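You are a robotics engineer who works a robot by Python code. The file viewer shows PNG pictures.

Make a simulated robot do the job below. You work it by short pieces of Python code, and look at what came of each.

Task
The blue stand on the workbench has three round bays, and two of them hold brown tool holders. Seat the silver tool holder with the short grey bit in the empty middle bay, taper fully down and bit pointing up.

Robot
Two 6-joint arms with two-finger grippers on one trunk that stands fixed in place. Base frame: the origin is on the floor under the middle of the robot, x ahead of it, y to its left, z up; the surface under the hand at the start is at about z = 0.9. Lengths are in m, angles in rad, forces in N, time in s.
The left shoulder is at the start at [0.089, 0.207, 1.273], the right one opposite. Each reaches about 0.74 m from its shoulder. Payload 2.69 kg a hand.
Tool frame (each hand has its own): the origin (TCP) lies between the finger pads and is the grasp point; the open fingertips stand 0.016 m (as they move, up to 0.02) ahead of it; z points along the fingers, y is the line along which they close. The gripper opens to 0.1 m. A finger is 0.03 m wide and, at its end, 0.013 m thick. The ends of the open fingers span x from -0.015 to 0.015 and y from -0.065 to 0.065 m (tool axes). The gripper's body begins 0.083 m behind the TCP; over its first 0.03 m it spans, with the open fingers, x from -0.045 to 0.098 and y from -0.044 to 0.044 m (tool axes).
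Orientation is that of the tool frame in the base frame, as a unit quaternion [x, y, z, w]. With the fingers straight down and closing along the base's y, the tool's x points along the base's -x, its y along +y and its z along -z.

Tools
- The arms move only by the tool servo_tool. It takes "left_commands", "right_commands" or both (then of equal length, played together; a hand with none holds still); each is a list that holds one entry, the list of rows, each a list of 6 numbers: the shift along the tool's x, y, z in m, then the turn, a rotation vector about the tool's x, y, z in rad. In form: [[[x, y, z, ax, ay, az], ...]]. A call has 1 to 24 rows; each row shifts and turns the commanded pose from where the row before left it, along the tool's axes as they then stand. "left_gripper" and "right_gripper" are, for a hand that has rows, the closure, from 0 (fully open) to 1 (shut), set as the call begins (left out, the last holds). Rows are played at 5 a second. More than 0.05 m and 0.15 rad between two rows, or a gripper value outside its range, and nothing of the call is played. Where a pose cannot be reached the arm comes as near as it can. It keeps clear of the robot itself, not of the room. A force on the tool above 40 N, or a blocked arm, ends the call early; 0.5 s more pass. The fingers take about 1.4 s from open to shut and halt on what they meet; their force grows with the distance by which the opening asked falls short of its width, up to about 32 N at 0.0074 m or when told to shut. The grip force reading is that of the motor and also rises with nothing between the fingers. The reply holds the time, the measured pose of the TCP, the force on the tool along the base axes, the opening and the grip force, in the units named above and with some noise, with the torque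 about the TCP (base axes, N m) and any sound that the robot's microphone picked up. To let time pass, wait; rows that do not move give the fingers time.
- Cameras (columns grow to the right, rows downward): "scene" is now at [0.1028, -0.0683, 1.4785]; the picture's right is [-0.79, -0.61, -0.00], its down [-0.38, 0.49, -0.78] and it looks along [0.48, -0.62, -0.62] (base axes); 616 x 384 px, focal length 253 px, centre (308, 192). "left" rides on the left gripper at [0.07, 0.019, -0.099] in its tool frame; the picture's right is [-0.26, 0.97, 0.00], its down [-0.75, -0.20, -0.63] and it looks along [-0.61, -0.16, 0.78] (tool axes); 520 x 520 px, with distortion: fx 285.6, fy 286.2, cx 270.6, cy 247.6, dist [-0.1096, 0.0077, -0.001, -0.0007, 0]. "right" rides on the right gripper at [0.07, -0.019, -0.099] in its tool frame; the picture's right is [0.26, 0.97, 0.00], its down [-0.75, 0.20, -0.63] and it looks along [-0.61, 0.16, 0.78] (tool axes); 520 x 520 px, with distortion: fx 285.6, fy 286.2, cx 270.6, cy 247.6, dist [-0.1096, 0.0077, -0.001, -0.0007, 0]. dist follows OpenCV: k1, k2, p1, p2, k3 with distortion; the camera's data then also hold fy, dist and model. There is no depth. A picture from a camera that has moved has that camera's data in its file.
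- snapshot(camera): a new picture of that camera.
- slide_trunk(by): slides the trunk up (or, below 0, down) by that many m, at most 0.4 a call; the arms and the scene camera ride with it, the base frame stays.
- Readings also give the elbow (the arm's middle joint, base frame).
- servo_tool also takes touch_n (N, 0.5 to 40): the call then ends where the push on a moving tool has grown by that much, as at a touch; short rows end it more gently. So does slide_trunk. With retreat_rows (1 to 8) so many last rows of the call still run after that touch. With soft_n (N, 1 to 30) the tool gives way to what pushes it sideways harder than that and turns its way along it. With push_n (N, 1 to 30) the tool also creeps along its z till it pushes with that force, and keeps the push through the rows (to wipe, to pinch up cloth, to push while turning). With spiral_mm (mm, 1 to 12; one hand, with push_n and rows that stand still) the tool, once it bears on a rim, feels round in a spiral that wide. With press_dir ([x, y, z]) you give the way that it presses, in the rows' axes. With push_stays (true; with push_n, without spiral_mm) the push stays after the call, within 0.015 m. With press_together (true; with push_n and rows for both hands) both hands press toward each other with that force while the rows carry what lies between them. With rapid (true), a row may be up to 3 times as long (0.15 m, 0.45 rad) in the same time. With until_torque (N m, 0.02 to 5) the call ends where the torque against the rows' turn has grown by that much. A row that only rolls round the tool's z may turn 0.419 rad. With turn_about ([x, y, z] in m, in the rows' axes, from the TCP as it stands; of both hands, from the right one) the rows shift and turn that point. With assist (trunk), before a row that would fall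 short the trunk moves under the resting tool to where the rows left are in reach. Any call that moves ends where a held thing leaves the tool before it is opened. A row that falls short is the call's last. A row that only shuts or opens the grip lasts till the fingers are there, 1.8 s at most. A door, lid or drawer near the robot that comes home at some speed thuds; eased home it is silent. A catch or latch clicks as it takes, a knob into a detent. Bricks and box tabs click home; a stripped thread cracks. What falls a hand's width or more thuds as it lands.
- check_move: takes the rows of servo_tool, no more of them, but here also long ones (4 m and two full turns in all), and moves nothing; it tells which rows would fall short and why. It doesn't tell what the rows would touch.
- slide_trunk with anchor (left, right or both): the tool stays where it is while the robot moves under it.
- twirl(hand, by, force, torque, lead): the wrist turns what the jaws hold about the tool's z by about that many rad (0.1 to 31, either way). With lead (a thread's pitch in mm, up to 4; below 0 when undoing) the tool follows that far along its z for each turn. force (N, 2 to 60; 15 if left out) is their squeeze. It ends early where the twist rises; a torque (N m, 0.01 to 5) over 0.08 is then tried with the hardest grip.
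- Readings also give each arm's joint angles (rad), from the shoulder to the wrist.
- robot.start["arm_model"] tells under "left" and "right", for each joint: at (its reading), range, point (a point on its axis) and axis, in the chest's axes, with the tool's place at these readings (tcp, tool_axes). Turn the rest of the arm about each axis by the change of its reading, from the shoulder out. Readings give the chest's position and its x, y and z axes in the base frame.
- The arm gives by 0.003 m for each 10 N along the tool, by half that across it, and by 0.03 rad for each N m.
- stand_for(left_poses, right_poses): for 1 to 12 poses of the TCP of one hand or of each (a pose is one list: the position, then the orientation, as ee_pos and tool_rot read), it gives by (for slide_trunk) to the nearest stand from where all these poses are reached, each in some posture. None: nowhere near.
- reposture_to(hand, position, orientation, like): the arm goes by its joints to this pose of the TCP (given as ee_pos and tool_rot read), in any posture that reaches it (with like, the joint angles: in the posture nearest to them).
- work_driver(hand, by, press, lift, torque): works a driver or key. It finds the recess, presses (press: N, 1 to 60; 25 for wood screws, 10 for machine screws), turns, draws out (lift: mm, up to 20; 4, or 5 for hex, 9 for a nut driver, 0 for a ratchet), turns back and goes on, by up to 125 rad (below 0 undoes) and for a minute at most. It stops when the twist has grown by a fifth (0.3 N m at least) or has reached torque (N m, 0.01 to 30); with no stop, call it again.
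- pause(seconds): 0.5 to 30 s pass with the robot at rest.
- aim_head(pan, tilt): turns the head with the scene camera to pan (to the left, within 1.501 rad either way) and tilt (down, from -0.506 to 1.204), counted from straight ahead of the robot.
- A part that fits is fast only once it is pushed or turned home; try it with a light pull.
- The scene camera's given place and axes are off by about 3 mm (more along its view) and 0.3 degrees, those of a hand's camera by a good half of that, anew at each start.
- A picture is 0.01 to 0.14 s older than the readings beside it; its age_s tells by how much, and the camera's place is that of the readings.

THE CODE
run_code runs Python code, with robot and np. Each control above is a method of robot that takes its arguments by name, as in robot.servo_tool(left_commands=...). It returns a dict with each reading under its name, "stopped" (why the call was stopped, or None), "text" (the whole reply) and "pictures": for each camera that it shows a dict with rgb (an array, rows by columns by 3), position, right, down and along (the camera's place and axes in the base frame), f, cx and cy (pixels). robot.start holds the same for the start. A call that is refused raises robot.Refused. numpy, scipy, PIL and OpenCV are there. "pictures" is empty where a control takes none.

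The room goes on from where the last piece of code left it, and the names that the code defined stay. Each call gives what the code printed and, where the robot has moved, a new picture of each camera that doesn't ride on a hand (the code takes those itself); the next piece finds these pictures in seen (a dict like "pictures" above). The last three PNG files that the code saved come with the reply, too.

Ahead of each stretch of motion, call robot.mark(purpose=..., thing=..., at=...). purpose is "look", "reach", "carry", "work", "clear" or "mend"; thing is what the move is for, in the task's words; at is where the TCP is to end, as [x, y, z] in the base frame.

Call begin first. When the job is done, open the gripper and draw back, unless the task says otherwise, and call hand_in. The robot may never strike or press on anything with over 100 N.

Request:
begin()

```text
The code runs in /workdir/runs/start0.
clock: 0.0
left_ee_pos: [0.5233, -0.0658, 1.1241]
left_tool_rot: [0.0, 1.0, 0.0, 0.0]
left_force: [0.8, -0.3, 0.4]
left_ft_torque: [-0.01, 0.03, 0.01]
left_finger_gap: 0.1
left_gripper_force: 0.1
left_joint angles: [1.536, -0.103, 0.0, 0.588, -2.854, 1.991, -2.604]
left_elbow: [0.3539, 0.0974, 1.26]
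right_ee_pos: [0.2379, -0.6974, 1.1637]
right_tool_rot: [0.0, 1.0, 0.001, 0.0]
right_force: [-0.9, 0.5, -0.2]
right_ft_torque: [-0.01, -0.03, -0.03]
right_finger_gap: 0.0999
right_gripper_force: 0.1
right_joint angles: [0.171, 1.752, 0.0, 0.887, 1.611, -1.815, -0.642]
right_elbow: [0.1069, -0.4942, 1.3099]
trunk travel left (down, up): [-0.813, 0.127]
chest position: [0.0, 0.0, 1.255]
chest axes: [[1.0, 0.0, -0.0001], [0.0, 1.0, 0.0003], [0.0001, -0.0003, 1.0]]
head pan, tilt: [-0.913, 0.674]
at 0 s; pictures: scene
```

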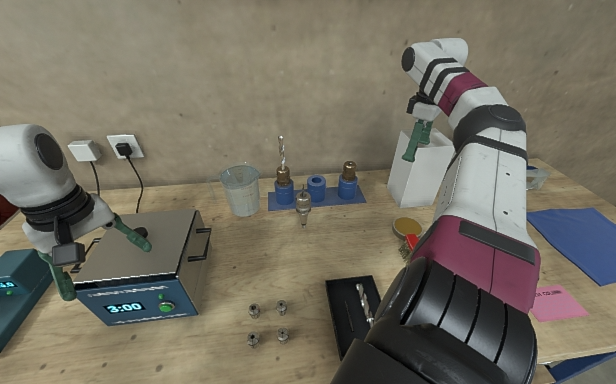

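```python
from PIL import Image
import cv2
print(robot.start.keys())
p=robot.start['pictures']['scene']
print({k:v for k,v in p.items() if k!='rgb'})
im=Image.fromarray(p['rgb'])
im.crop((230,120,400,250)).resize((1360,1040),Image.BICUBIC).save('a.png')
r=robot.snapshot(camera='right'); print(r['text'])
Image.fromarray(r['pictures']['right']['rgb']).resize((1040,1040),Image.BICUBIC).save('b.png')
l=robot.snapshot(camera='left')
Image.fromarray(l['pictures']['left']['rgb']).resize((1040,1040),Image.BICUBIC).save('c.png')
print(robot.start['arm_model'])
```

```text
dict_keys(['stopped', 'text', 'clock', 'left_ee_pos', 'left_tool_rot', 'left_force', 'left_ft_torque', 'left_finger_gap', 'left_gripper_force', 'left_joint angles', 'left_elbow', 'right_ee_pos', 'right_tool_rot', 'right_force', 'right_ft_torque', 'right_finger_gap', 'right_gripper_force', 'right_joint angles', 'right_elbow', 'trunk travel left (down, up)', 'chest position', 'chest axes', 'head pan, tilt', 'pictures', 'arm_model'])
{'position': array([ 0.1028, -0.0683,  1.4785]), 'right': array([-7.909e-01, -6.119e-01, -1.000e-04]), 'down': array([-0.3822,  0.4941, -0.7809]), 'along': array([ 0.4778, -0.6176, -0.6247]), 'f': 252.8, 'cx': 308.0, 'cy': 192.0, 'age_s': 0.027}
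taken
{'left': {'at': [1.53676, -0.10297, 0.0, 0.58887, -2.85379, 1.99142, -2.60333], 'range': [[-1.15192, 2.96706], [-0.40143, 2.56563], [0.0, 0.0], [0.03491, 2.51327], [-2.86234, 2.86234], [-2.00713, 2.00713], [-3.00197, 3.00197]], 'point': [[0.0698, 0.1484, 0.0], [0.0888, 0.2072, 0.0175], [0.1681, 0.1757, 0.005], [0.3542, 0.094, 0.0019], [0.4265, 0.0599, 0.0087], [0.5227, -0.0638, 0.0742], [0.5227, -0.0638, 0.0192]], 'axis': [[0.0, -0.9554, -0.2952], [0.0339, -0.2951, 0.9549], [0.0, 0.0, 0.0], [-0.3919, -0.8828, -0.2589], [-0.7834, 0.4678, -0.4093], [0.5127, 0.8586, 0.0], [-0.0008, 0.0005, 1.0]], 'slides': [False, False, False, False, False, False, False], 'tcp': [0.5228, -0.0639, -0.1308], 'tool_axes': [[-1.0, 0.0001, -0.0008], [0.0001, 1.0, -0.0005], [0.0008, -0.0005, -1.0]]}, 'right': {'at': [0.17069, 1.75249, 0.0, 0.88645, 1.61129, -1.81497, -0.64315], 'range': [[-1.15192, 2.96706], [-0.40143, 2.56563], [0.0, 0.0], [0.03491, 2.51327], [-2.86234, 2.86234], [-2.00713, 2.00713], [-3.00197, 3.00197]], 'point': [[0.0698, -0.1476, 0.0001], [0.073, -0.2118, 0.0004], [0.0748, -0.2966, 0.0162], [0.1059, -0.4932, 0.0574], [0.1477, -0.5589, 0.0766], [0.2377, -0.6976, 0.1152], [0.2377, -0.6976, 0.0602]], 'axis': [[0.0, -0.9553, 0.2958], [-0.9855, -0.0502, -0.1623], [0.0, 0.0, 0.0], [-0.1687, 0.1767, 0.9697], [0.7762, -0.5825, 0.2412], [-0.6001, -0.7999, -0.0004], [-0.0002, 0.0006, -1.0]], 'slides': [False, False, False, False, False, False, False], 'tcp': [0.2377, -0.6975, -0.0898], 'tool_axes': [[-1.0, 0.0006, 0.0002], [0.0006, 1.0, 0.0006], [-0.0002, 0.0006, -1.0]]}}
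at 0 s; pictures: a.png, b.png, c.png
```

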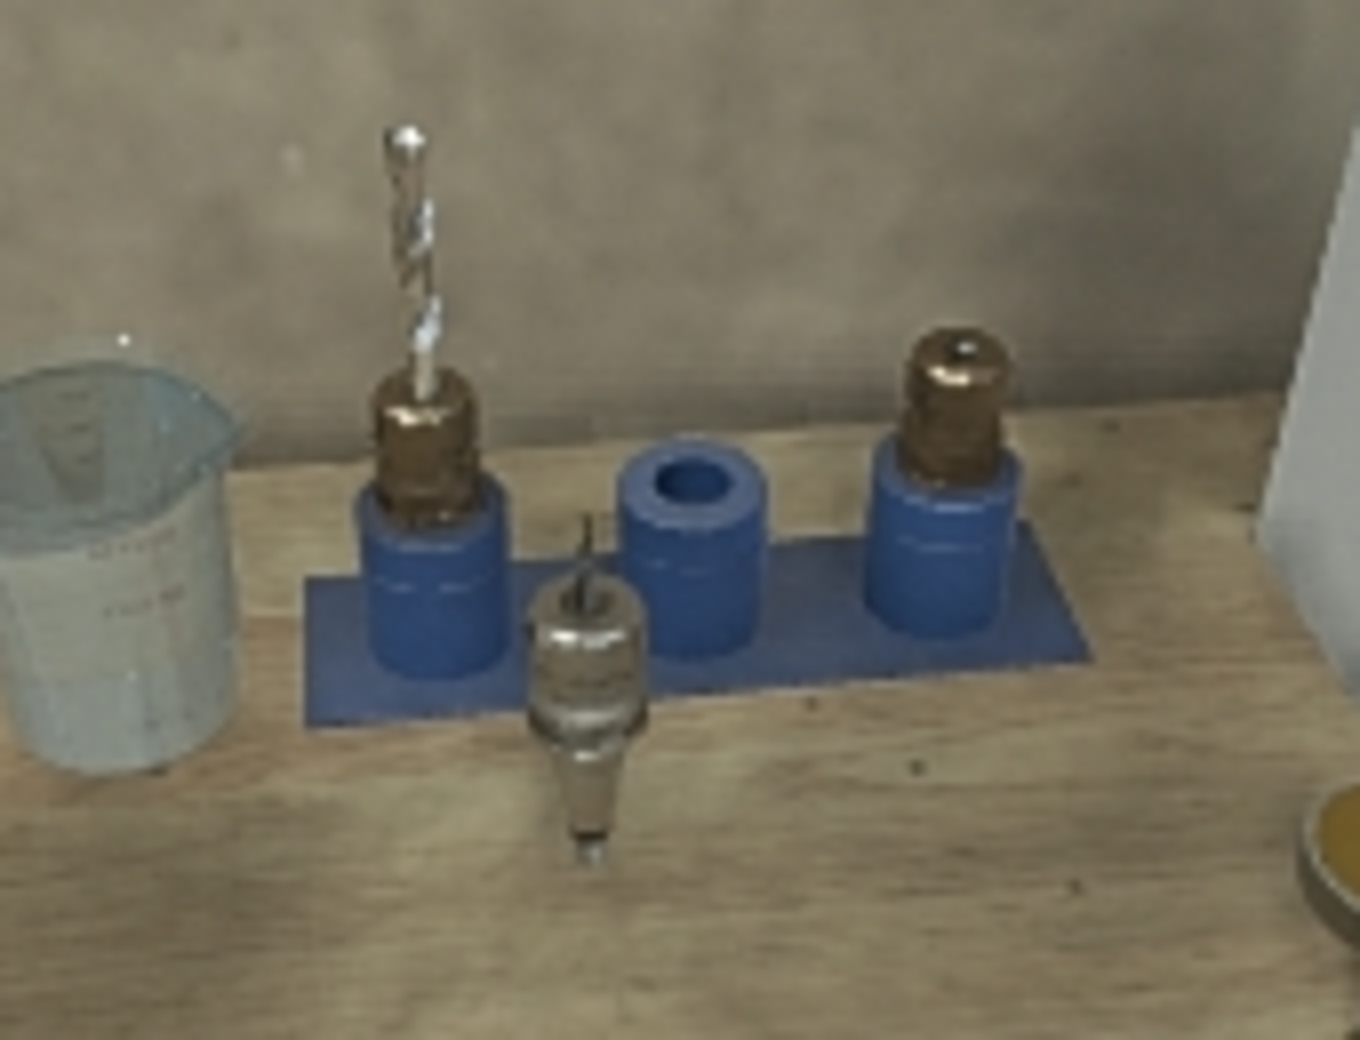

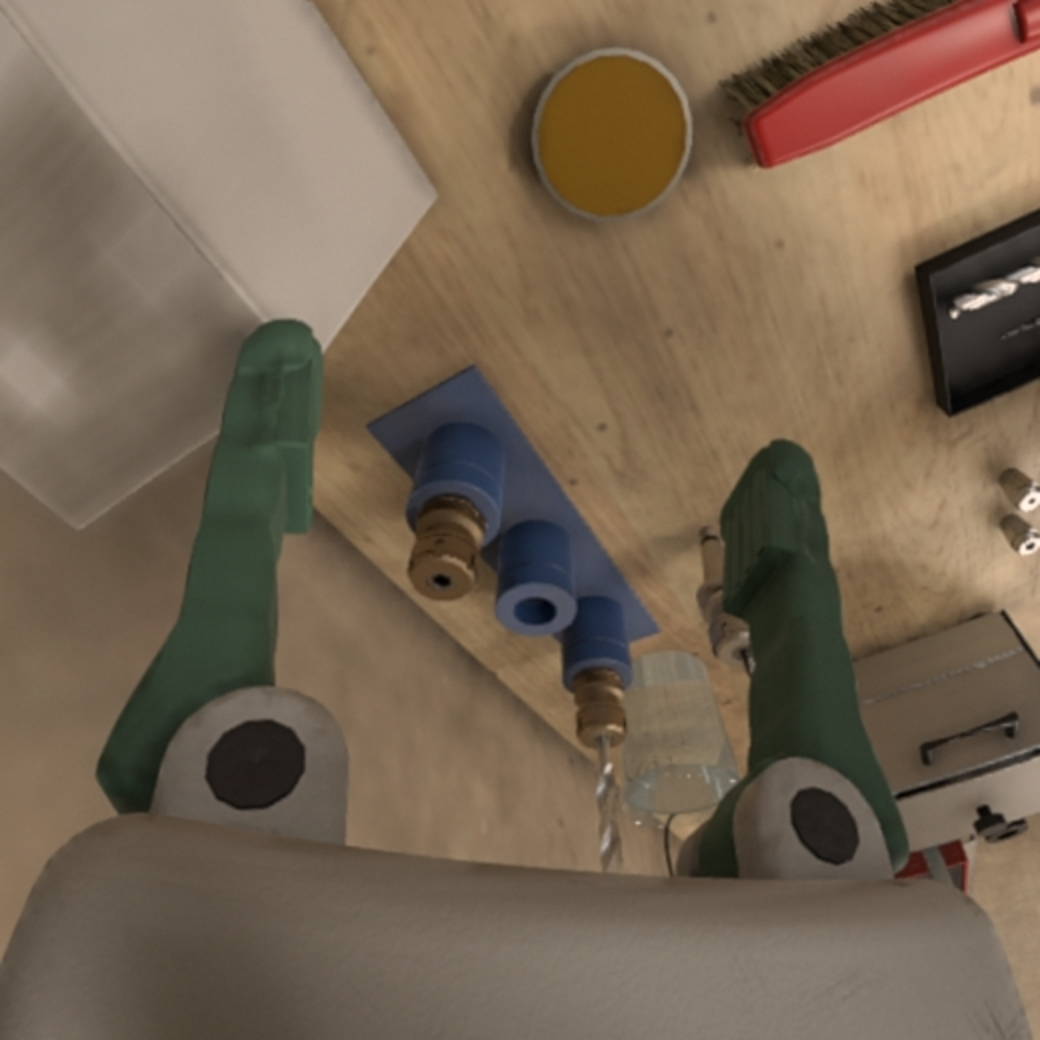

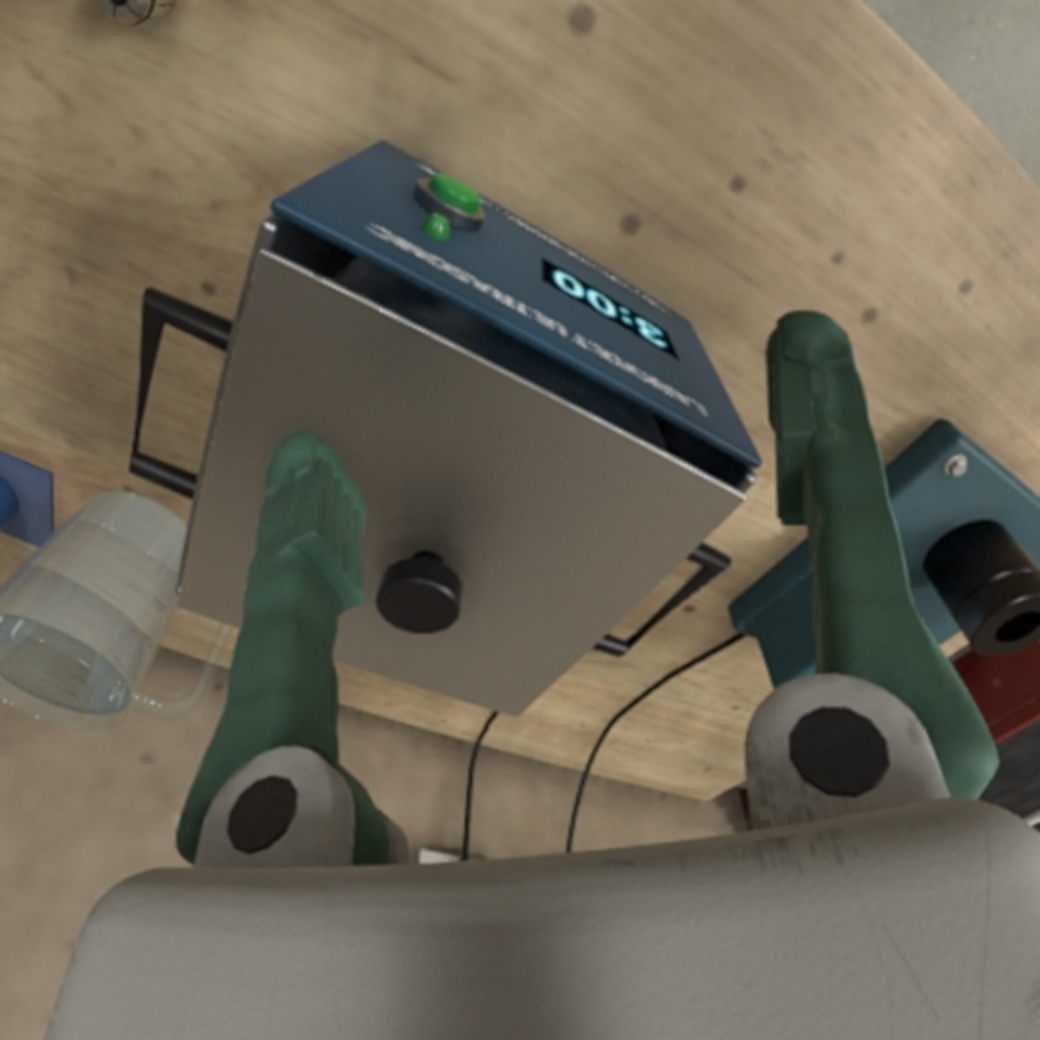

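```python
from scipy.spatial.transform import Rotation as Rot
R0=r['pictures']['right']; S0=robot.start['pictures']['scene']
print({k:v for k,v in R0.items() if k!='rgb'})
def ray(P,u,v):
    if 'dist' in P:
        K=np.array([[P['f'],0,P['cx']],[0,P['fy'],P['cy']],[0,0,1.]])
        x,y=cv2.undistortPointsIter(np.array([[[u,v]]],float),K,np.array(P['dist'],float),None,None,(3,100,1e-10))[0,0]
    else:
        x=(u-P['cx'])/P['f']; y=(v-P['cy'])/P['f']
    d=x*np.array(P['right'])+y*np.array(P['down'])+np.array(P['along'])
    return np.array(P['position']),d/np.linalg.norm(d)
def proj(P,X):
    X=np.atleast_2d(X)-np.array(P['position'])
    M=np.array([P['right'],P['down'],P['along']])
    c=X@M.T
    x=c[:,0]/c[:,2]; y=c[:,1]/c[:,2]
    if 'dist' in P:
        k1,k2,p1,p2,k3=P['dist']; r2=x*x+y*y
        s=1+k1*r2+k2*r2**2+k3*r2**3
        x,y=x*s+2*p1*x*y+p2*(r2+2*x*x), y*s+p1*(r2+2*y*y)+2*p2*x*y
        return np.c_[x*P['f']+P['cx'],y*P['fy']+P['cy']]
    return np.c_[x*P['f']+P['cx'],y*P['f']+P['cy']]
def onz(P,u,v,z):
    o,d=ray(P,u,v); return o+d*(z-o[2])/d[2]
def tri(*obs):
    A=np.zeros((3,3));b=np.zeros(3);rs=[]
    for P,u,v in obs:
        o,d=ray(P,u,v); M=np.eye(3)-np.outer(d,d); A+=M;b+=M@o;rs.append((o,M))
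    X=np.linalg.solve(A,b)
    return X,[round(float(np.linalg.norm(M@(X-o))),4) for o,M in rs]
def crop(P,box,s,name,pts=None):
    im=Image.fromarray(P['rgb']).crop(box); im=im.resize((im.width*s,im.height*s),Image.BICUBIC)
    a=np.array(im).copy()
    if pts is not None:
        for u,v in pts:
            cv2.circle(a,(int(round((u+.5-box[0])*s-.5)),int(round((v+.5-box[1])*s-.5))),1,(255,0,0),-1)
    Image.fromarray(a).save(name)
# average frames to cut grain
def avg(cam,n=8):
    ps=[robot.snapshot(camera=cam)['pictures'][cam] for i in range(n)]
    P=dict(ps[-1]); P['rgb']=np.mean([q['rgb'] for q in ps],0).round().astype(np.uint8)
    for k in ['position','right','down','along']:
        P[k]=np.mean([q[k] for q in ps],0)
    return P
S0=avg('scene'); R0=avg('right')
crop(S0,(270,150,370,240),12,'a.png')
crop(R0,(170,170,400,400),5,'b.png')
crop(R0,(320,250,400,350),12,'c.png')
```

```text
{'position': array([ 0.169 , -0.7175,  1.2656]), 'right': array([-2.564e-01,  9.665e-01,  8.000e-04]), 'down': array([0.7506, 0.1986, 0.6303]), 'along': array([ 0.609 ,  0.1622, -0.7764]), 'f': 285.6, 'cx': 270.6, 'cy': 247.6, 'fy': 286.2, 'dist': array([-0.1096,  0.0077, -0.001 , -0.0007,  0.    ]), 'model': 'radial', 'age_s': 0.043}
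at 0 s; pictures: a.png, b.png, c.png
```

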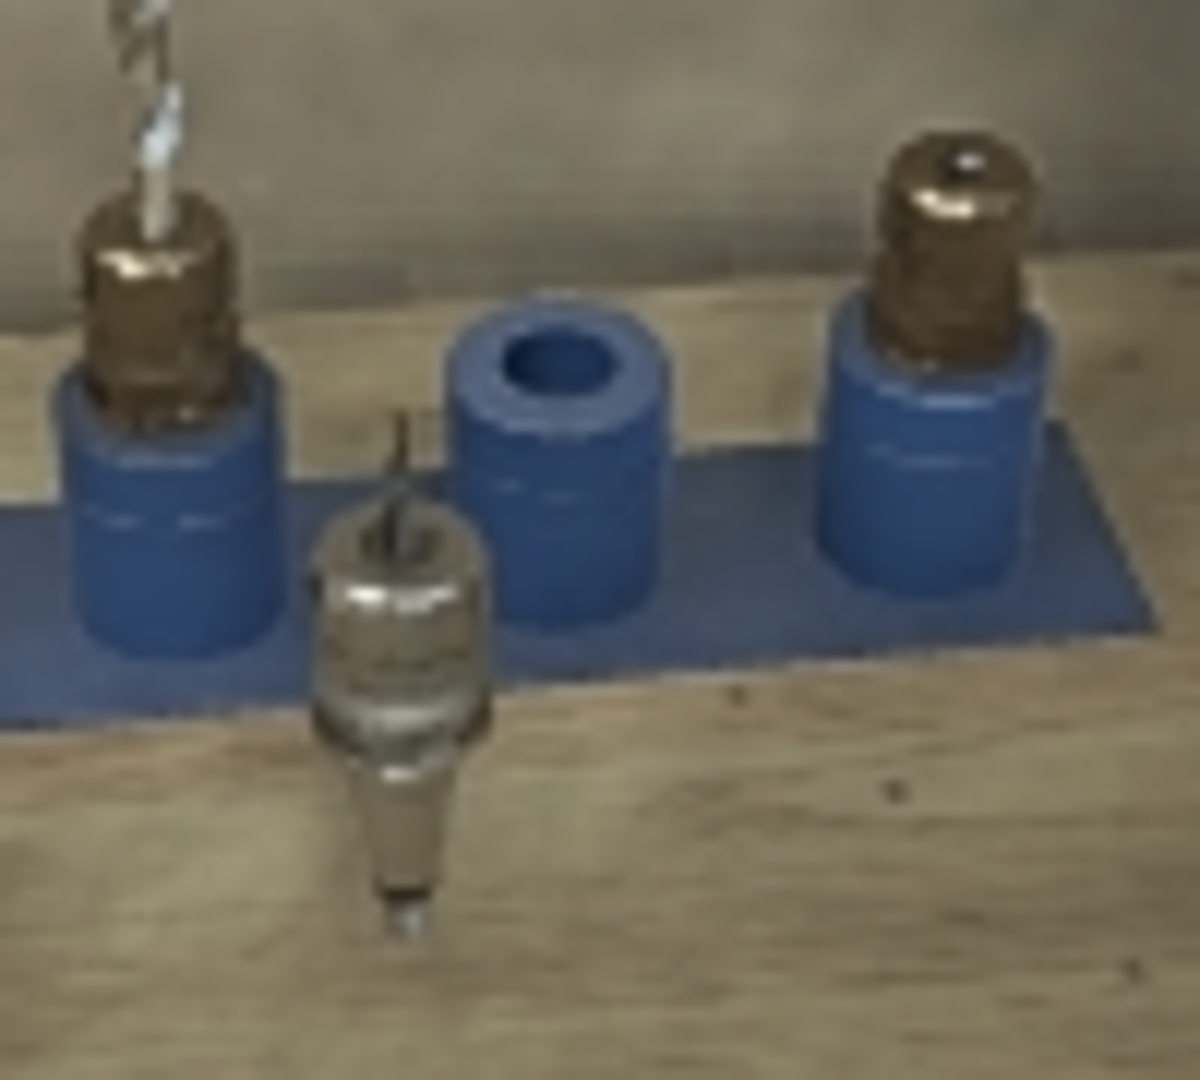

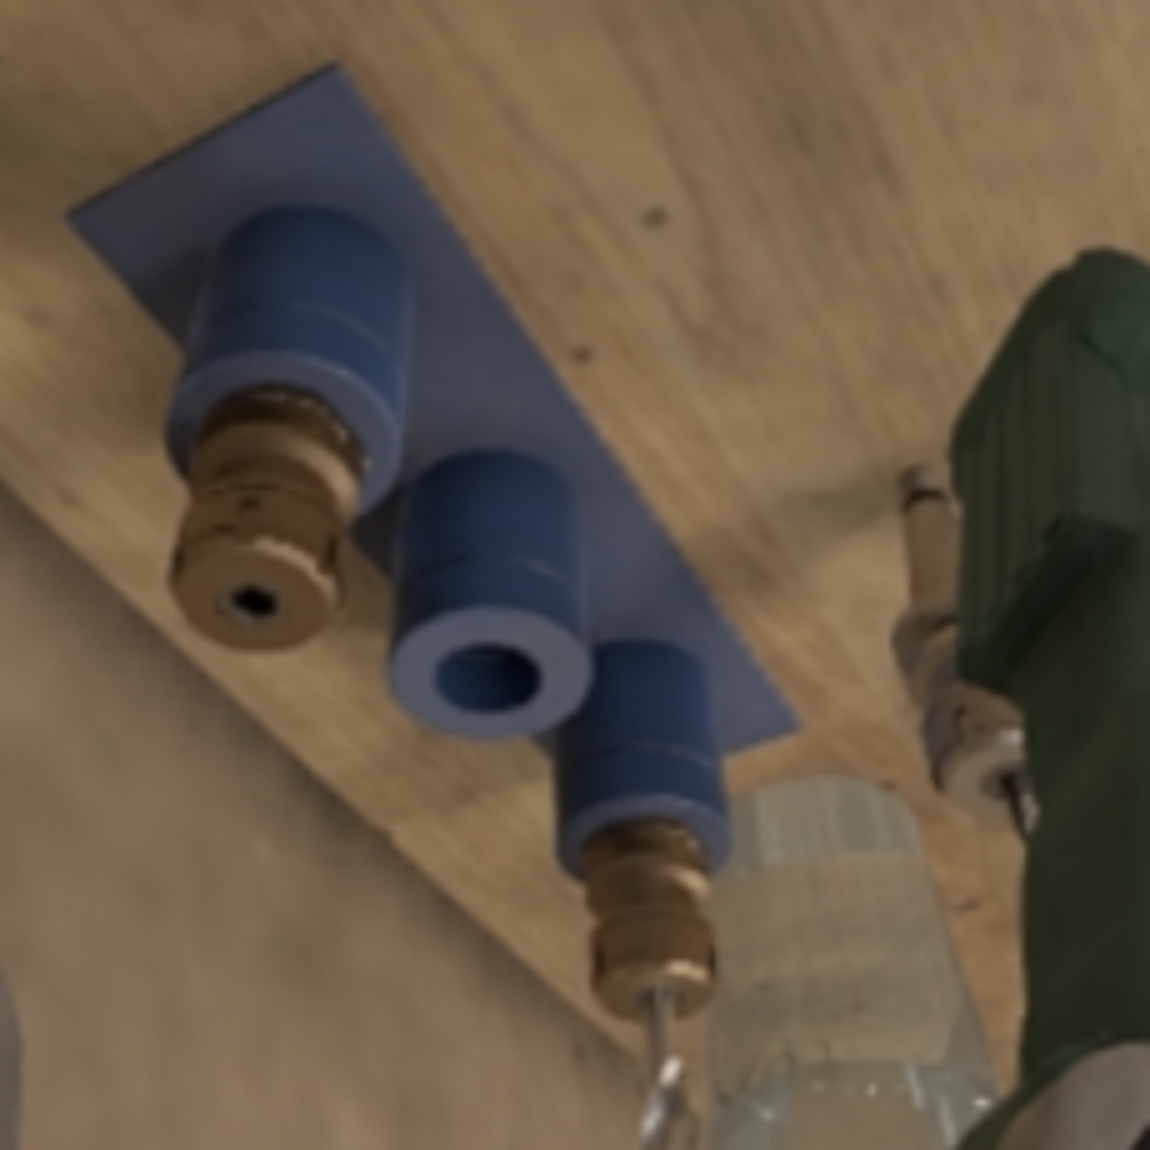

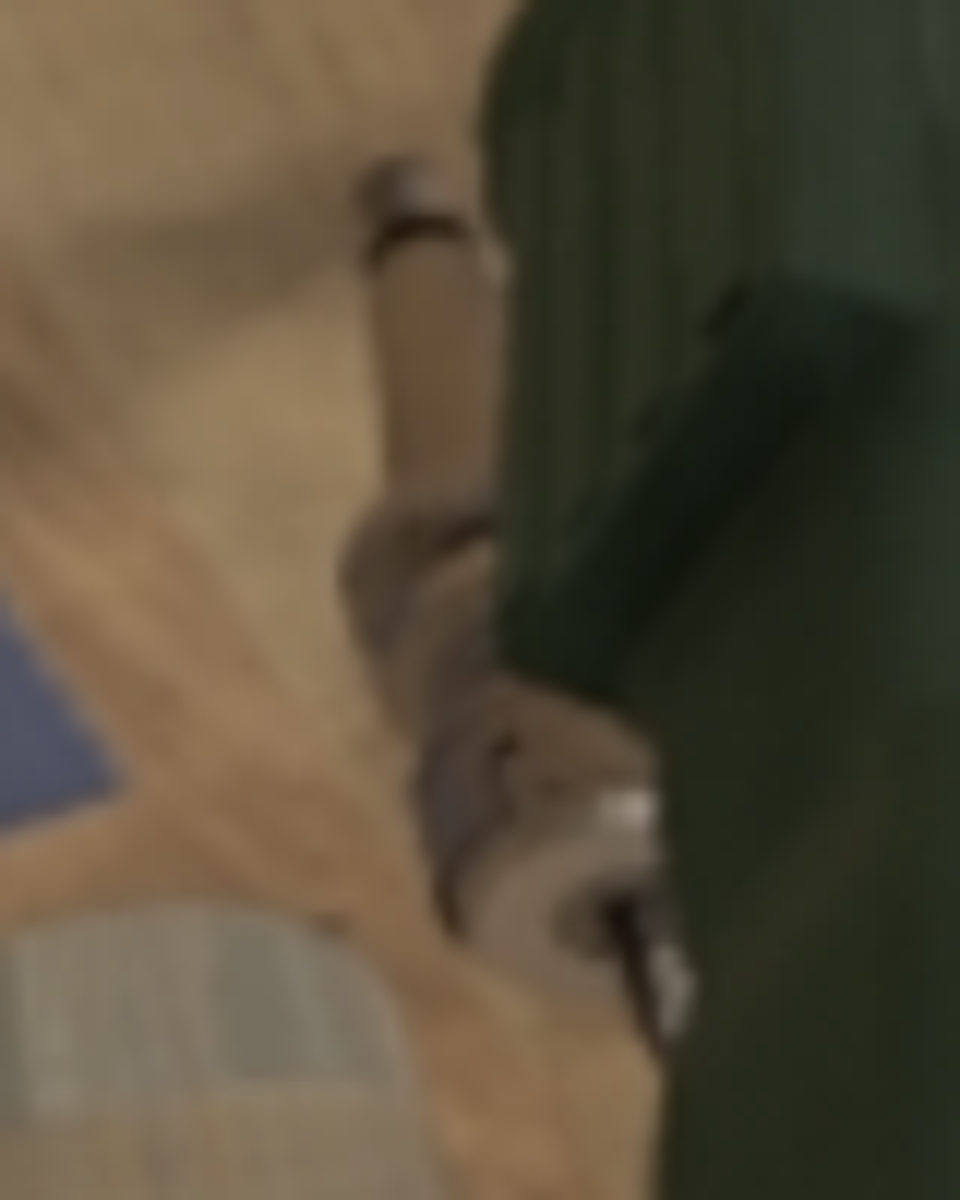

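```python
def uc(box,s,x,y): return (box[0]+(x+.5)/s-.5, box[1]+(y+.5)/s-.5)
sa=lambda x,y:(S0,*uc((270,150),12,x,y))
rb=lambda x,y:(R0,*uc((170,170),5,x,y))
rc=lambda x,y:(R0,*uc((320,250),12,x,y))
print('bay',tri(sa(559,361),rb(489,677)))
print('right holder top',tri(sa(960,165),rb(254,602)))
print('left holder top',tri(sa(156,228),rb(660,993)))
print('stud',tri(sa(406,925),rc(400,190)))
print('nut top',tri(sa(400,541),rc(603,917)))
print('plate corner',tri(sa(1160,630),rb(335,65)))
print('plate corner2',tri(sa(1062,420),rb(67,215)))
print('spot',tri(sa(895,791),rb(654,216)))
print('spot',tri(sa(739,694),rb(583,354)))
```

```text
bay (array([ 0.50531324, -0.63291995,  0.97851592]), [0.0007, 0.0007])
right holder top (array([ 0.42754419, -0.7103171 ,  1.03451512]), [0.0006, 0.0006])
left holder top (array([ 0.58227385, -0.55456107,  1.03360269]), [0.0013, 0.0013])
stud (array([ 0.45199549, -0.49356841,  0.90287695]), [0.0027, 0.0027])
nut top (array([ 0.45358833, -0.49653457,  1.02873809]), [0.0021, 0.0021])
plate corner (array([ 0.35077791, -0.71697276,  0.90381002]), [0.002, 0.002])
plate corner2 (array([ 0.4196762 , -0.78575291,  0.90561521]), [0.0002, 0.0002])
spot (array([ 0.37724134, -0.61531841,  0.90073763]), [0.0014, 0.0014])
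spot (array([ 0.43204224, -0.62112238,  0.90185274]), [0.0012, 0.0012])
at 0 s; pictures: none, as the robot has not moved
```

```python
def Rtool(az,th):
    az=np.radians(az); th=np.radians(th)
    e=np.array([np.cos(az),np.sin(az),0]); up=np.array([0,0,1.])
    z=e*np.sin(th)-up*np.cos(th); x=-e*np.cos(th)-up*np.sin(th); y=np.cross(z,x)
    return Rot.from_matrix(np.c_[x,y,z])
def rows_from(p0,R0_,poses):
    rows=[];p=np.array(p0,float);R=R0_
    for q,Q in poses:
        rows.append([*map(float,R.inv().apply(np.array(q)-p)),*map(float,(R.inv()*Q).as_rotvec())]); p=np.array(q);R=Q
    return rows
H=np.array([0.453,-0.495,1.018]); B=np.array([0.505,-0.633,1.025])
p0=np.array(robot.start['right_ee_pos']); Q0=Rot.from_quat(robot.start['right_tool_rot'])
for th in [0,20,30,40,50]:
    Q=Rtool(-45,th); z=Q.apply([0,0,1])
    poses=[(H-0.09*z,Q),(H,Q),(H+[0,0,.105],Q),(B+[0,0,.1],Q),(B,Q),(B-0.1*z,Q)]
    c=robot.check_move(right_commands=[rows_from(p0,Q0,poses)])
    print(th,c['text'])
# obstacles
print('jug base',onz(S0,244,209,0.9),'cleaner handle',onz(S0,210,230,1.0),onz(S0,205,260,1.0))
print('box corner',tri((S0,402,206),(R0,218,98)), onz(S0,402,206,.9),onz(S0,387,186,.9))
print('collets',onz(S0,281,311,.9),onz(S0,254,314,.9))
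print('bit tip',[ (z,proj(S0,[0.453,-0.495,z]).round(1)) for z in (1.05,1.06,1.07)], sa(401,410)[1:])
print('drill tip',[ (z,proj(S0,[0.582,-0.5546,z]).round(1)) for z in (1.12,1.14,1.16)])
Image.fromarray(S0['rgb']).resize((1848,1152),Image.BICUBIC).save('a.png')
```

```text
0 right hand would fall short: row 1, 2, 3, 4, 5, 6 (row 1: joint 5 at its end (1 is at the shoulder); short by 0.087 m and 0.209 rad; no clear posture reaches the last pose from here; it does with the tool turned by [-0.367, -0.367, 0.0] rad about the base axes; with assist the robot looks for a place from which the rows are in reach)
20 right hand would fall short: row 1, 2, 3 (row 1: the arm can't take that pose from this posture; short by 0.275 m and 0.785 rad; another posture of the arm reaches the last pose; with assist the robot looks for a place from which the rows are in reach)
30 right hand would fall short: row 1, 2, 3, 4 (row 1: the arm can't take that pose from this posture; short by 0.288 m and 0.89 rad; another posture of the arm reaches the last pose; with assist the robot looks for a place from which the rows are in reach)
40 right hand would fall short: row 1, 2, 3, 4, 5 (row 1: the arm can't take that pose from this posture; short by 0.295 m and 0.995 rad; another posture of the arm reaches the last pose; with assist the robot looks for a place from which the rows are in reach)
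50 right hand would fall short: row 1, 2, 3, 4, 5, 6 (row 1: the arm can't take that pose from this posture; short by 0.301 m and 1.117 rad; another posture of the arm reaches the last pose; with assist the robot looks for a place from which the rows are in reach)
jug base [ 0.6600615  -0.43517572  0.9       ] cleaner handle [ 0.57156586 -0.2656991   1.        ] [ 0.50249119 -0.20323367  1.        ]
box corner (array([ 0.24375964, -0.75787761,  0.91604038]), [0.004, 0.004]) [ 0.24357407 -0.77651521  0.9       ] [ 0.33156234 -0.85135496  0.9       ]
collets [ 0.3257154  -0.25466197  0.9       ] [ 0.36982692 -0.21180391  0.9       ]
bit tip [(1.05, array([[302.3, 188.4]])), (1.06, array([[302.2, 185.5]])), (1.07, array([[302.2, 182.5]]))] (302.9583333333333, 183.70833333333334)
drill tip [(1.12, array([[280.7, 143.8]])), (1.14, array([[280.2, 137.7]])), (1.16, array([[279.7, 131.4]]))]
at 0 s; pictures: scene, a.png
```

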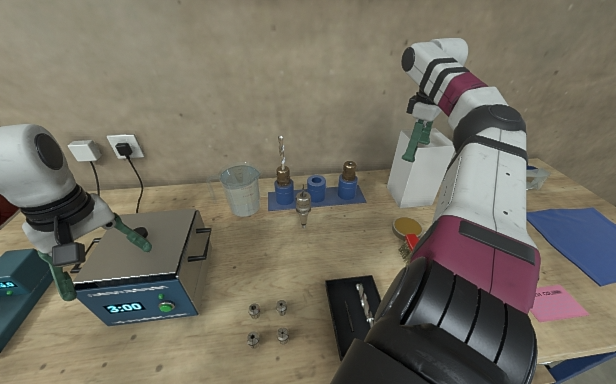

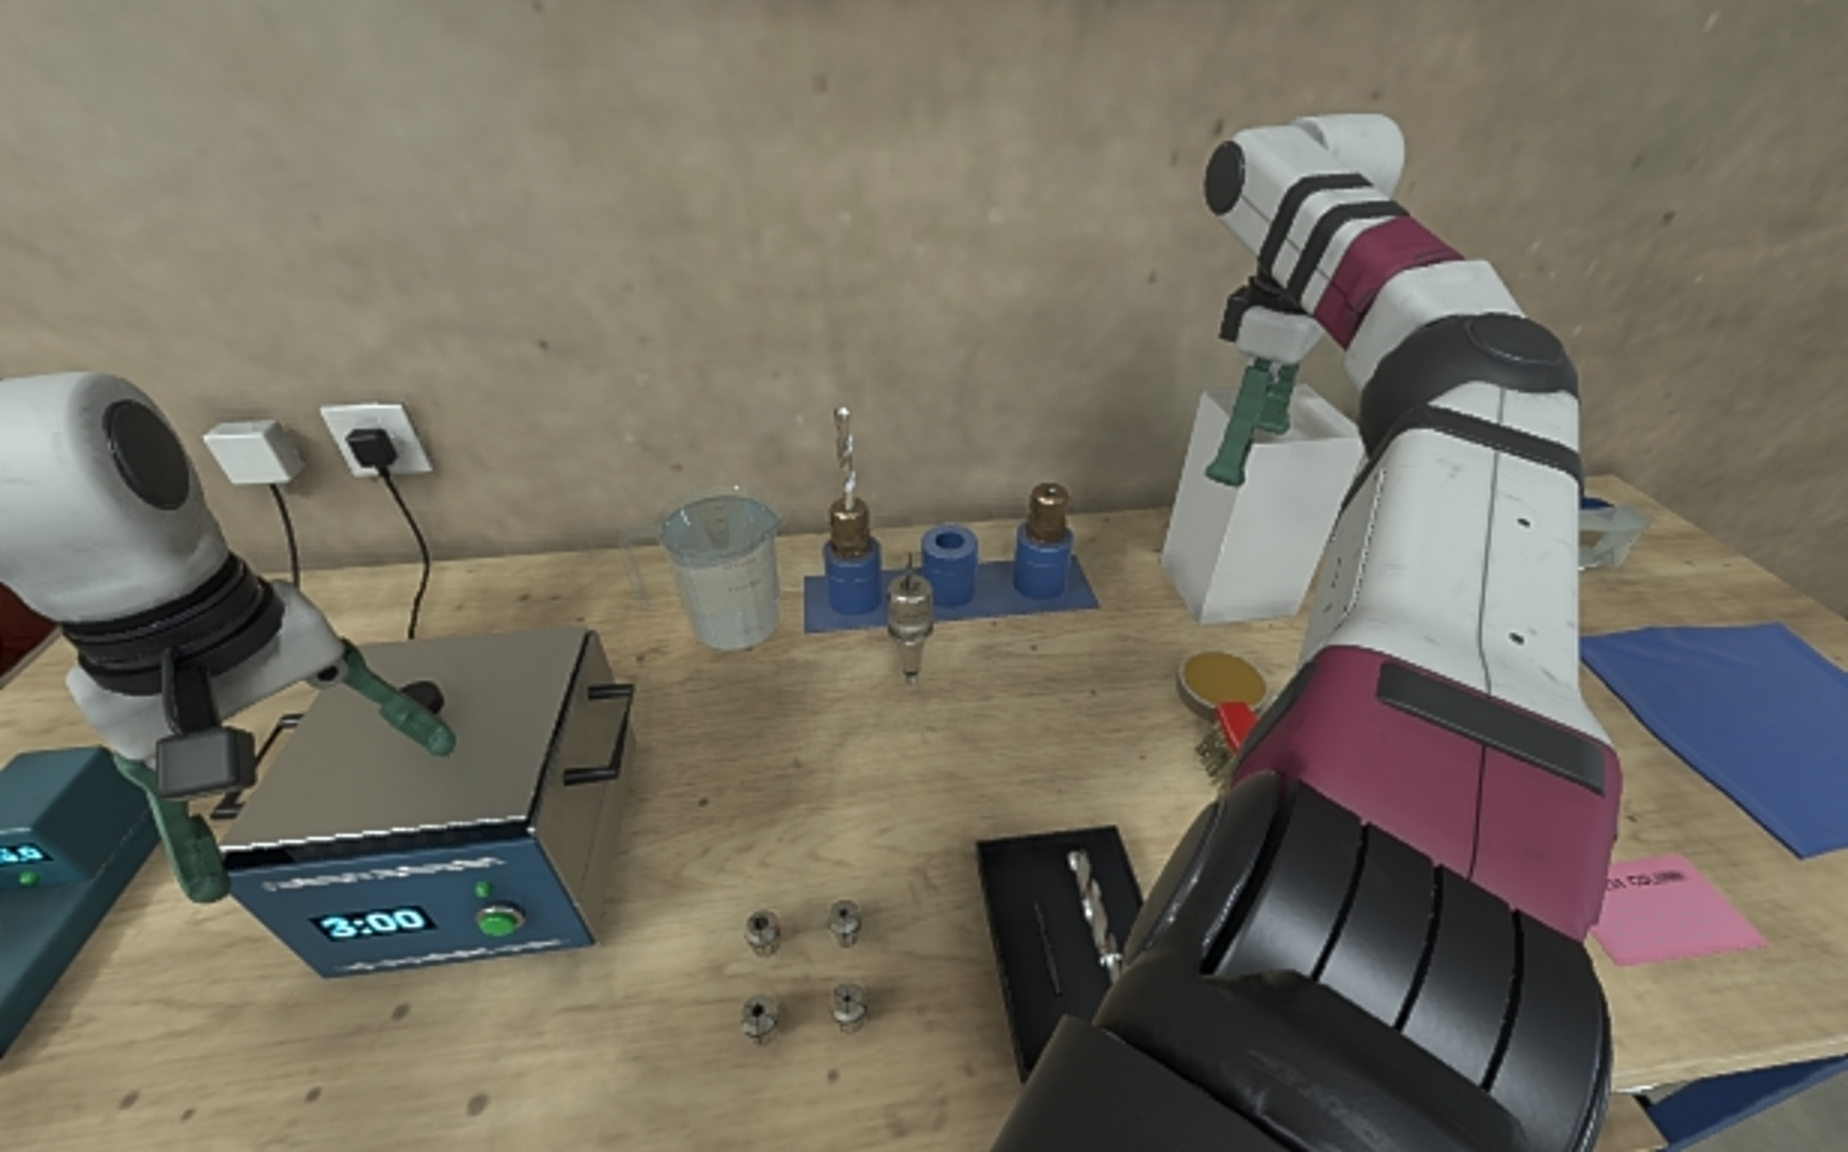

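```python
from scipy.optimize import least_squares
AM=robot.start['arm_model']['right']
at=np.array(AM['at']); rng=np.array(AM['range']); PT=np.array(AM['point']); AX=np.array(AM['axis'])
CH=np.array([0,0,1.255]); idx=[0,1,3,4,5,6]
TA=np.array(AM['tool_axes']).T
def fk(q,ch=CH,full=False):
    R=np.eye(3);t=np.zeros(3);pts=[]
    for i in range(7):
        pts.append(R@PT[i]+t+ch)
        if i==2: continue
        Ri=cv2.Rodrigues(AX[i]/np.linalg.norm(AX[i])*(q[i]-at[i]))[0]
        t=t+R@(PT[i]-Ri@PT[i]); R=R@Ri
    p=R@np.array(AM['tcp'])+t+ch
    return (p,R@TA,np.array(pts)) if full else (p,R@TA)
def ik(p,Q,q0,ch=CH):
    M=Q.as_matrix()
    def f(x):
        q=np.zeros(7);q[idx]=x;pp,RR=fk(q,ch)
        return np.r_[pp-p,0.3*cv2.Rodrigues(M.T@RR)[0].ravel()]
    s=least_squares(f,np.clip(np.array(q0)[idx],rng[idx,0]+1e-4,rng[idx,1]-1e-4),bounds=(rng[idx,0],rng[idx,1]),max_nfev=60)
    q=np.zeros(7);q[idx]=s.x
    return q,np.linalg.norm(s.fun)
def allik(p,Q,ch=CH,n=25):
    sol=[];g=np.random.default_rng(0)
    for k in range(n):
        q,e=ik(p,Q,g.uniform(rng[:,0],rng[:,1]),ch)
        if e<1e-4 and not any(np.abs(q-s).max()<.05 for s in sol): sol.append(q)
    return sol
np.set_printoptions(precision=4,suppress=True,linewidth=150)
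for th in [30,45,60]:
    Q=Rtool(-45,th); z=Q.apply([0,0,1])
    for n,p in [('pre',H-.09*z),('H',H),('Hup',H+[0,0,.105]),('Bup',B+[0,0,.1]),('B',B)]:
        for q in allik(p,Q): print(th,n,q.round(2),fk(q,full=True)[2][3].round(3))
```

```text
30 pre [ 0.3   1.43  0.    1.82 -2.1   1.63 -2.1 ] [ 0.138 -0.492  1.228]
30 pre [-0.57  2.36  0.    2.19  1.08 -0.69  1.97] [ 0.156 -0.425  1.427]
30 pre [ 0.25  1.15  0.    2.22  0.83 -1.92  1.3 ] [ 0.148 -0.471  1.151]
30 H [ 0.27  1.2   0.    1.6  -2.33  1.5  -2.29] [ 0.15  -0.475  1.164]
30 H [ 0.25  0.88  0.    1.91  0.5  -1.76  1.  ] [ 0.16  -0.429  1.085]
30 Hup [ 0.46  1.37  0.    1.6  -2.15  1.68 -2.3 ] [ 0.163 -0.486  1.226]
30 Hup [ 0.41  1.15  0.    2.    0.83 -1.92  1.13] [ 0.178 -0.466  1.163]
30 Bup [ 0.81  1.25  0.    0.73 -2.38  1.42 -2.96] [ 0.224 -0.462  1.24 ]
30 Bup [ 0.76  1.08  0.    1.11  0.63 -1.6   0.5 ] [ 0.243 -0.442  1.196]
30 B [ 0.64  1.14  0.    0.69 -2.35  1.2  -2.94] [ 0.218 -0.457  1.192]
30 B [ 0.59  0.97  0.    1.07  0.58 -1.37  0.53] [ 0.229 -0.432  1.146]
45 pre [ 0.15  1.44  0.    2.13 -2.38  1.58 -1.83] [ 0.118 -0.495  1.222]
45 pre [-0.75  2.32  0.    2.35  0.45 -0.96  2.49] [ 0.162 -0.436  1.407]
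45 pre [ 0.15  0.82  0.    2.37  0.22 -1.97  1.08] [ 0.136 -0.42   1.065]
45 H [ 0.14  1.19  0.    1.82 -2.59  1.4  -2.09] [ 0.126 -0.477  1.154]
45 H [ 0.14  0.74  0.    1.99  0.13 -1.6   0.97] [ 0.135 -0.403  1.048]
45 Hup [ 0.3   1.45  0.    1.84 -2.3   1.51 -2.08] [ 0.137 -0.493  1.233]
45 Hup [-0.64  2.34  0.    2.12  0.7  -0.77  2.21] [ 0.157 -0.431  1.418]
45 Hup [ 0.27  1.05  0.    2.15  0.47 -1.83  1.12] [ 0.159 -0.457  1.127]
45 Bup [ 0.5   1.33  0.    1.1  -2.31  1.2  -2.68] [ 0.174 -0.481  1.22 ]
45 Bup [ 0.46  1.13  0.    1.44  0.56 -1.38  0.75] [ 0.19  -0.462  1.165]
45 B [ 0.38  1.18  0.    1.04 -2.41  0.99 -2.65] [ 0.171 -0.471  1.169]
45 B [ 0.35  0.95  0.    1.34  0.4  -1.17  0.75] [ 0.181 -0.439  1.112]
60 pre [ 0.02  1.24  0.    2.37 -2.85  1.68 -1.79] [ 0.1   -0.484  1.163]
60 pre [ 0.01  0.44  0.    2.35 -0.34 -1.65  0.79] [ 0.102 -0.335  0.996]
60 H [ 0.04  0.58  0.    1.97 -0.24 -1.33  0.96] [ 0.109 -0.369  1.016]
60 Hup [ 0.18  1.44  0.    2.04 -2.61  1.47 -1.88] [ 0.122 -0.495  1.223]
60 Hup [-0.8   2.37  0.    2.16  0.27 -1.01  2.6 ] [ 0.174 -0.429  1.408]
60 Hup [ 0.18  0.86  0.    2.18  0.03 -1.68  1.02] [ 0.144 -0.427  1.076]
60 Bup [ 0.29  1.38  0.    1.34 -2.48  0.97 -2.36] [ 0.141 -0.49   1.215]
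60 Bup [-1.13  2.44  0.    1.38  0.02 -0.35  2.91] [ 0.204 -0.428  1.377]
60 Bup [ 0.27  1.1   0.    1.58  0.3  -1.15  0.95] [ 0.155 -0.463  1.139]
60 B [ 0.23  1.17  0.    1.26 -2.69  0.82 -2.32] [ 0.142 -0.474  1.154]
60 B [ 0.22  0.88  0.    1.39  0.07 -0.92  0.96] [ 0.152 -0.43   1.083]
at 0 s; pictures: none, as the robot has not moved
```

```python
q0=np.array(robot.start['right_joint angles'])
seed=np.array([.3,1.1,0,1.7,.6,-1.6,.7])
for az in [-35,-25,-15,0]:
  for th in [35,45,55]:
    Q=Rtool(az,th); z=Q.apply([0,0,1]); e=np.array([np.cos(np.radians(az)),np.sin(np.radians(az)),0])
    s=f'{az} {th}: '
    for n,p in [('pre',H-.08*z),('H',H),('Hup',H+[0,0,.1]),('Bup',B+[0,0,.09]),('B',B),('Bout',B-.1*z)]:
        q,err=ik(p,Q,seed); s+=f'| {n} e{err:.3f} q4 {q[3]:.2f} q6 {q[5]:.2f} ez {fk(q,full=True)[2][3][2]:.2f} '
    print(s)
```

```text
-35 35: | pre e0.000 q4 2.29 q6 -1.54 ez 1.19 | H e0.000 q4 1.99 q6 -1.57 ez 1.09 | Hup e0.000 q4 2.09 q6 -1.64 ez 1.19 | Bup e0.000 q4 1.27 q6 -1.44 ez 1.19 | B e0.000 q4 1.20 q6 -1.25 ez 1.14 | Bout e0.000 q4 1.68 q6 -1.32 ez 1.21 
-35 45: | pre e0.000 q4 2.38 q6 -1.56 ez 1.14 | H e0.000 q4 2.04 q6 -1.44 ez 1.07 | Hup e0.000 q4 2.18 q6 -1.53 ez 1.17 | Bup e0.000 q4 1.46 q6 -1.23 ez 1.17 | B e0.000 q4 1.36 q6 -1.06 ez 1.12 | Bout e0.000 q4 1.86 q6 -1.01 ez 1.23 
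-35 55: | pre e0.000 q4 2.40 q6 -1.52 ez 1.07 | H e0.000 q4 2.04 q6 -1.27 ez 1.05 | Hup e0.000 q4 2.22 q6 -1.46 ez 1.14 | Bup e0.000 q4 1.56 q6 -1.03 ez 1.16 | B e0.000 q4 1.42 q6 -0.86 ez 1.11 | Bout e0.000 q4 1.93 q6 -0.89 ez 1.21 
-25 35: | pre e0.006 q4 2.24 q6 -0.98 ez 1.30 | H e0.000 q4 2.00 q6 -1.40 ez 1.12 | Hup e0.000 q4 2.08 q6 -1.35 ez 1.23 | Bup e0.000 q4 1.24 q6 -1.38 ez 1.19 | B e0.000 q4 1.18 q6 -1.19 ez 1.15 | Bout e0.000 q4 1.63 q6 -1.13 ez 1.24 
-25 45: | pre e0.007 q4 2.32 q6 -0.96 ez 1.28 | H e0.000 q4 2.05 q6 -1.24 ez 1.10 | Hup e0.000 q4 2.16 q6 -1.09 ez 1.25 | Bup e0.000 q4 1.43 q6 -1.11 ez 1.19 | B e0.000 q4 1.34 q6 -0.96 ez 1.14 | Bout e0.000 q4 1.78 q6 -0.50 ez 1.31 
-25 55: | pre e0.000 q4 2.35 q6 -1.05 ez 1.19 | H e0.000 q4 2.05 q6 -1.07 ez 1.08 | Hup e0.000 q4 2.20 q6 -1.02 ez 1.23 | Bup e0.000 q4 1.54 q6 -0.85 ez 1.18 | B e0.000 q4 1.41 q6 -0.73 ez 1.12 | Bout e0.000 q4 1.77 q6 -0.38 ez 1.29 
-15 35: | pre e0.020 q4 2.16 q6 -0.80 ez 1.31 | H e0.000 q4 1.98 q6 -1.23 ez 1.14 | Hup e0.000 q4 2.05 q6 -1.03 ez 1.28 | Bup e0.000 q4 1.16 q6 -1.35 ez 1.20 | B e0.000 q4 1.10 q6 -1.17 ez 1.16 | Bout e0.000 q4 1.53 q6 -1.03 ez 1.25 
-15 45: | pre e0.026 q4 2.20 q6 -0.70 ez 1.29 | H e0.000 q4 2.03 q6 -1.02 ez 1.13 | Hup e0.009 q4 2.09 q6 -0.71 ez 1.31 | Bup e0.000 q4 1.36 q6 -1.04 ez 1.20 | B e0.000 q4 1.27 q6 -0.91 ez 1.15 | Bout e0.003 q4 1.67 q6 -0.25 ez 1.34 
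-15 55: | pre e0.015 q4 2.15 q6 -0.61 ez 1.28 | H e0.000 q4 2.02 q6 -0.84 ez 1.11 | Hup e0.010 q4 2.08 q6 -0.59 ez 1.30 | Bup e0.000 q4 1.47 q6 -0.72 ez 1.20 | B e0.000 q4 1.35 q6 -0.65 ez 1.14 | Bout e0.000 q4 1.52 q6 0.02 ez 1.29 
0 35: | pre e0.031 q4 1.99 q6 -0.54 ez 1.34 | H e0.000 q4 1.91 q6 -1.03 ez 1.17 | Hup e0.002 q4 1.95 q6 -0.63 ez 1.35 | Bup e0.000 q4 0.92 q6 -1.40 ez 1.22 | B e0.000 q4 0.85 q6 -1.22 ez 1.18 | Bout e0.000 q4 1.27 q6 -1.16 ez 1.24 
0 45: | pre e0.033 q4 1.66 q6 0.17 ez 1.31 | H e0.000 q4 1.95 q6 -0.74 ez 1.18 | Hup e0.018 q4 1.97 q6 -0.42 ez 1.33 | Bup e0.000 q4 1.13 q6 -1.11 ez 1.22 | B e0.000 q4 1.03 q6 -0.98 ez 1.17 | Bout e0.000 q4 1.39 q6 -0.67 ez 1.29 
0 55: | pre e0.033 q4 1.84 q6 -0.10 ez 1.26 | H e0.000 q4 1.94 q6 -0.52 ez 1.16 | Hup e0.014 q4 1.65 q6 0.11 ez 1.31 | Bup e0.000 q4 1.23 q6 -0.81 ez 1.22 | B e0.000 q4 1.11 q6 -0.74 ez 1.17 | Bout e0.000 q4 1.36 q6 -0.42 ez 1.30
at 0 s; pictures: none, as the robot has not moved
```

```python
from scipy.spatial.transform import Slerp
def ease(t): return 0.5-0.5*np.cos(np.pi*t)
def bez(C,s):
    C=[np.array(c,float) for c in C]
    while len(C)>1: C=[a*(1-s)+b*s for a,b in zip(C[:-1],C[1:])]
    return C[0]
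def curve(C,Qa,Qb,n,rend=1.0):
    ss=np.linspace(0,1,400); P=np.array([bez(C,s) for s in ss]); L=np.r_[0,np.cumsum(np.linalg.norm(np.diff(P,axis=0),axis=1))]
    sl=Slerp([0,1],Rot.concatenate([Qa,Qb])); out=[]
    for k in range(1,n+1):
        u=ease(k/n); s=np.interp(u*L[-1],L,ss)
        out.append((bez(C,s),sl(min(1,u/rend))))
    return out
QG=Rtool(-35,45); zG=QG.apply([0,0,1])
PRE=H-0.08*zG
path=curve([p0,[0.31,-0.56,1.165],PRE+[-0.025,-0.01,0.04],PRE],Q0,QG,16)
q=q0
for p,Q in path:
    q,e=ik(p,Q,q); print(p.round(3),q.round(2),round(e,4),fk(q,full=True)[2][3].round(2))
rows=rows_from(p0,Q0,path)
print(np.linalg.norm(np.array(rows)[:,:3],axis=1).max(),np.linalg.norm(np.array(rows)[:,3:],axis=1).max())
print(robot.check_move(right_commands=[rows_from(p0,Q0,path+[(H,QG),(H+[0,0,.1],QG),(B+[0,0,.095],QG),(B,QG),(B-.1*zG,QG)])])['text'])
```

```text
[ 0.239 -0.695  1.164] [ 0.06  1.8   0.    0.92  1.72 -1.75 -0.62] 0.0 [ 0.1  -0.49  1.32]
[ 0.243 -0.687  1.164] [-0.39  2.01  0.    0.94  2.17 -1.49 -0.65] 0.0 [ 0.1  -0.48  1.37]
[ 0.25  -0.674  1.163] [-0.52  2.08  0.    0.93  2.32 -1.42 -0.66] 0.0099 [ 0.11 -0.47  1.38]
[ 0.26  -0.657  1.163] [-0.46  2.07  0.    1.    2.29 -1.4  -0.56] 0.0234 [ 0.11 -0.47  1.38]
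[ 0.272 -0.637  1.161] [-0.4   2.07  0.    1.08  2.25 -1.36 -0.43] 0.039 [ 0.11 -0.47  1.38]
[ 0.285 -0.613  1.158] [-0.33  2.05  0.    1.21  2.18 -1.3  -0.25] 0.0549 [ 0.11 -0.47  1.38]
[ 0.301 -0.589  1.153] [-0.26  2.04  0.    1.39  2.07 -1.22 -0.01] 0.0688 [ 0.1  -0.47  1.38]
[ 0.317 -0.564  1.146] [-0.19  2.    0.    1.62  1.87 -1.15  0.32] 0.0778 [ 0.1  -0.47  1.37]
[ 0.334 -0.54   1.138] [-0.15  1.94  0.    1.88  1.57 -1.12  0.73] 0.0788 [ 0.1  -0.48  1.35]
[ 0.351 -0.518  1.128] [-0.17  1.85  0.    2.12  1.23 -1.15  1.11] 0.0696 [ 0.09 -0.49  1.33]
[ 0.366 -0.499  1.117] [-0.23  1.76  0.    2.27  0.95 -1.19  1.36] 0.0521 [ 0.08 -0.5   1.3 ]
[ 0.38  -0.484  1.105] [-0.29  1.7   0.    2.35  0.76 -1.21  1.49] 0.0316 [ 0.08 -0.5   1.29]
[ 0.392 -0.473  1.094] [-0.34  1.66  0.    2.38  0.64 -1.21  1.57] 0.0125 [ 0.07 -0.5   1.28]
[ 0.4   -0.466  1.084] [-0.25  1.46  0.    2.4   0.57 -1.35  1.45] 0.0 [ 0.06 -0.5   1.22]
[ 0.405 -0.463  1.077] [-0.13  1.22  0.    2.39  0.49 -1.53  1.29] 0.0 [ 0.07 -0.48  1.15]
[ 0.407 -0.463  1.075] [-0.1   1.16  0.    2.38  0.46 -1.56  1.25] 0.0 [ 0.08 -0.48  1.14]
0.030557810624594613 0.09614364223775965
right hand would fall short: row 3, 4, 5, 6, 7, 8, 9, 10, 11, 12, 13, 14, 15, 16, 17, 18, 19 (row 3: the arm is stretched; short by 0.013 m and 0.035 rad; another posture of the arm reaches the last pose; with assist the robot looks for a place from which the rows are in reach)
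at 0 s; pictures: scene
```

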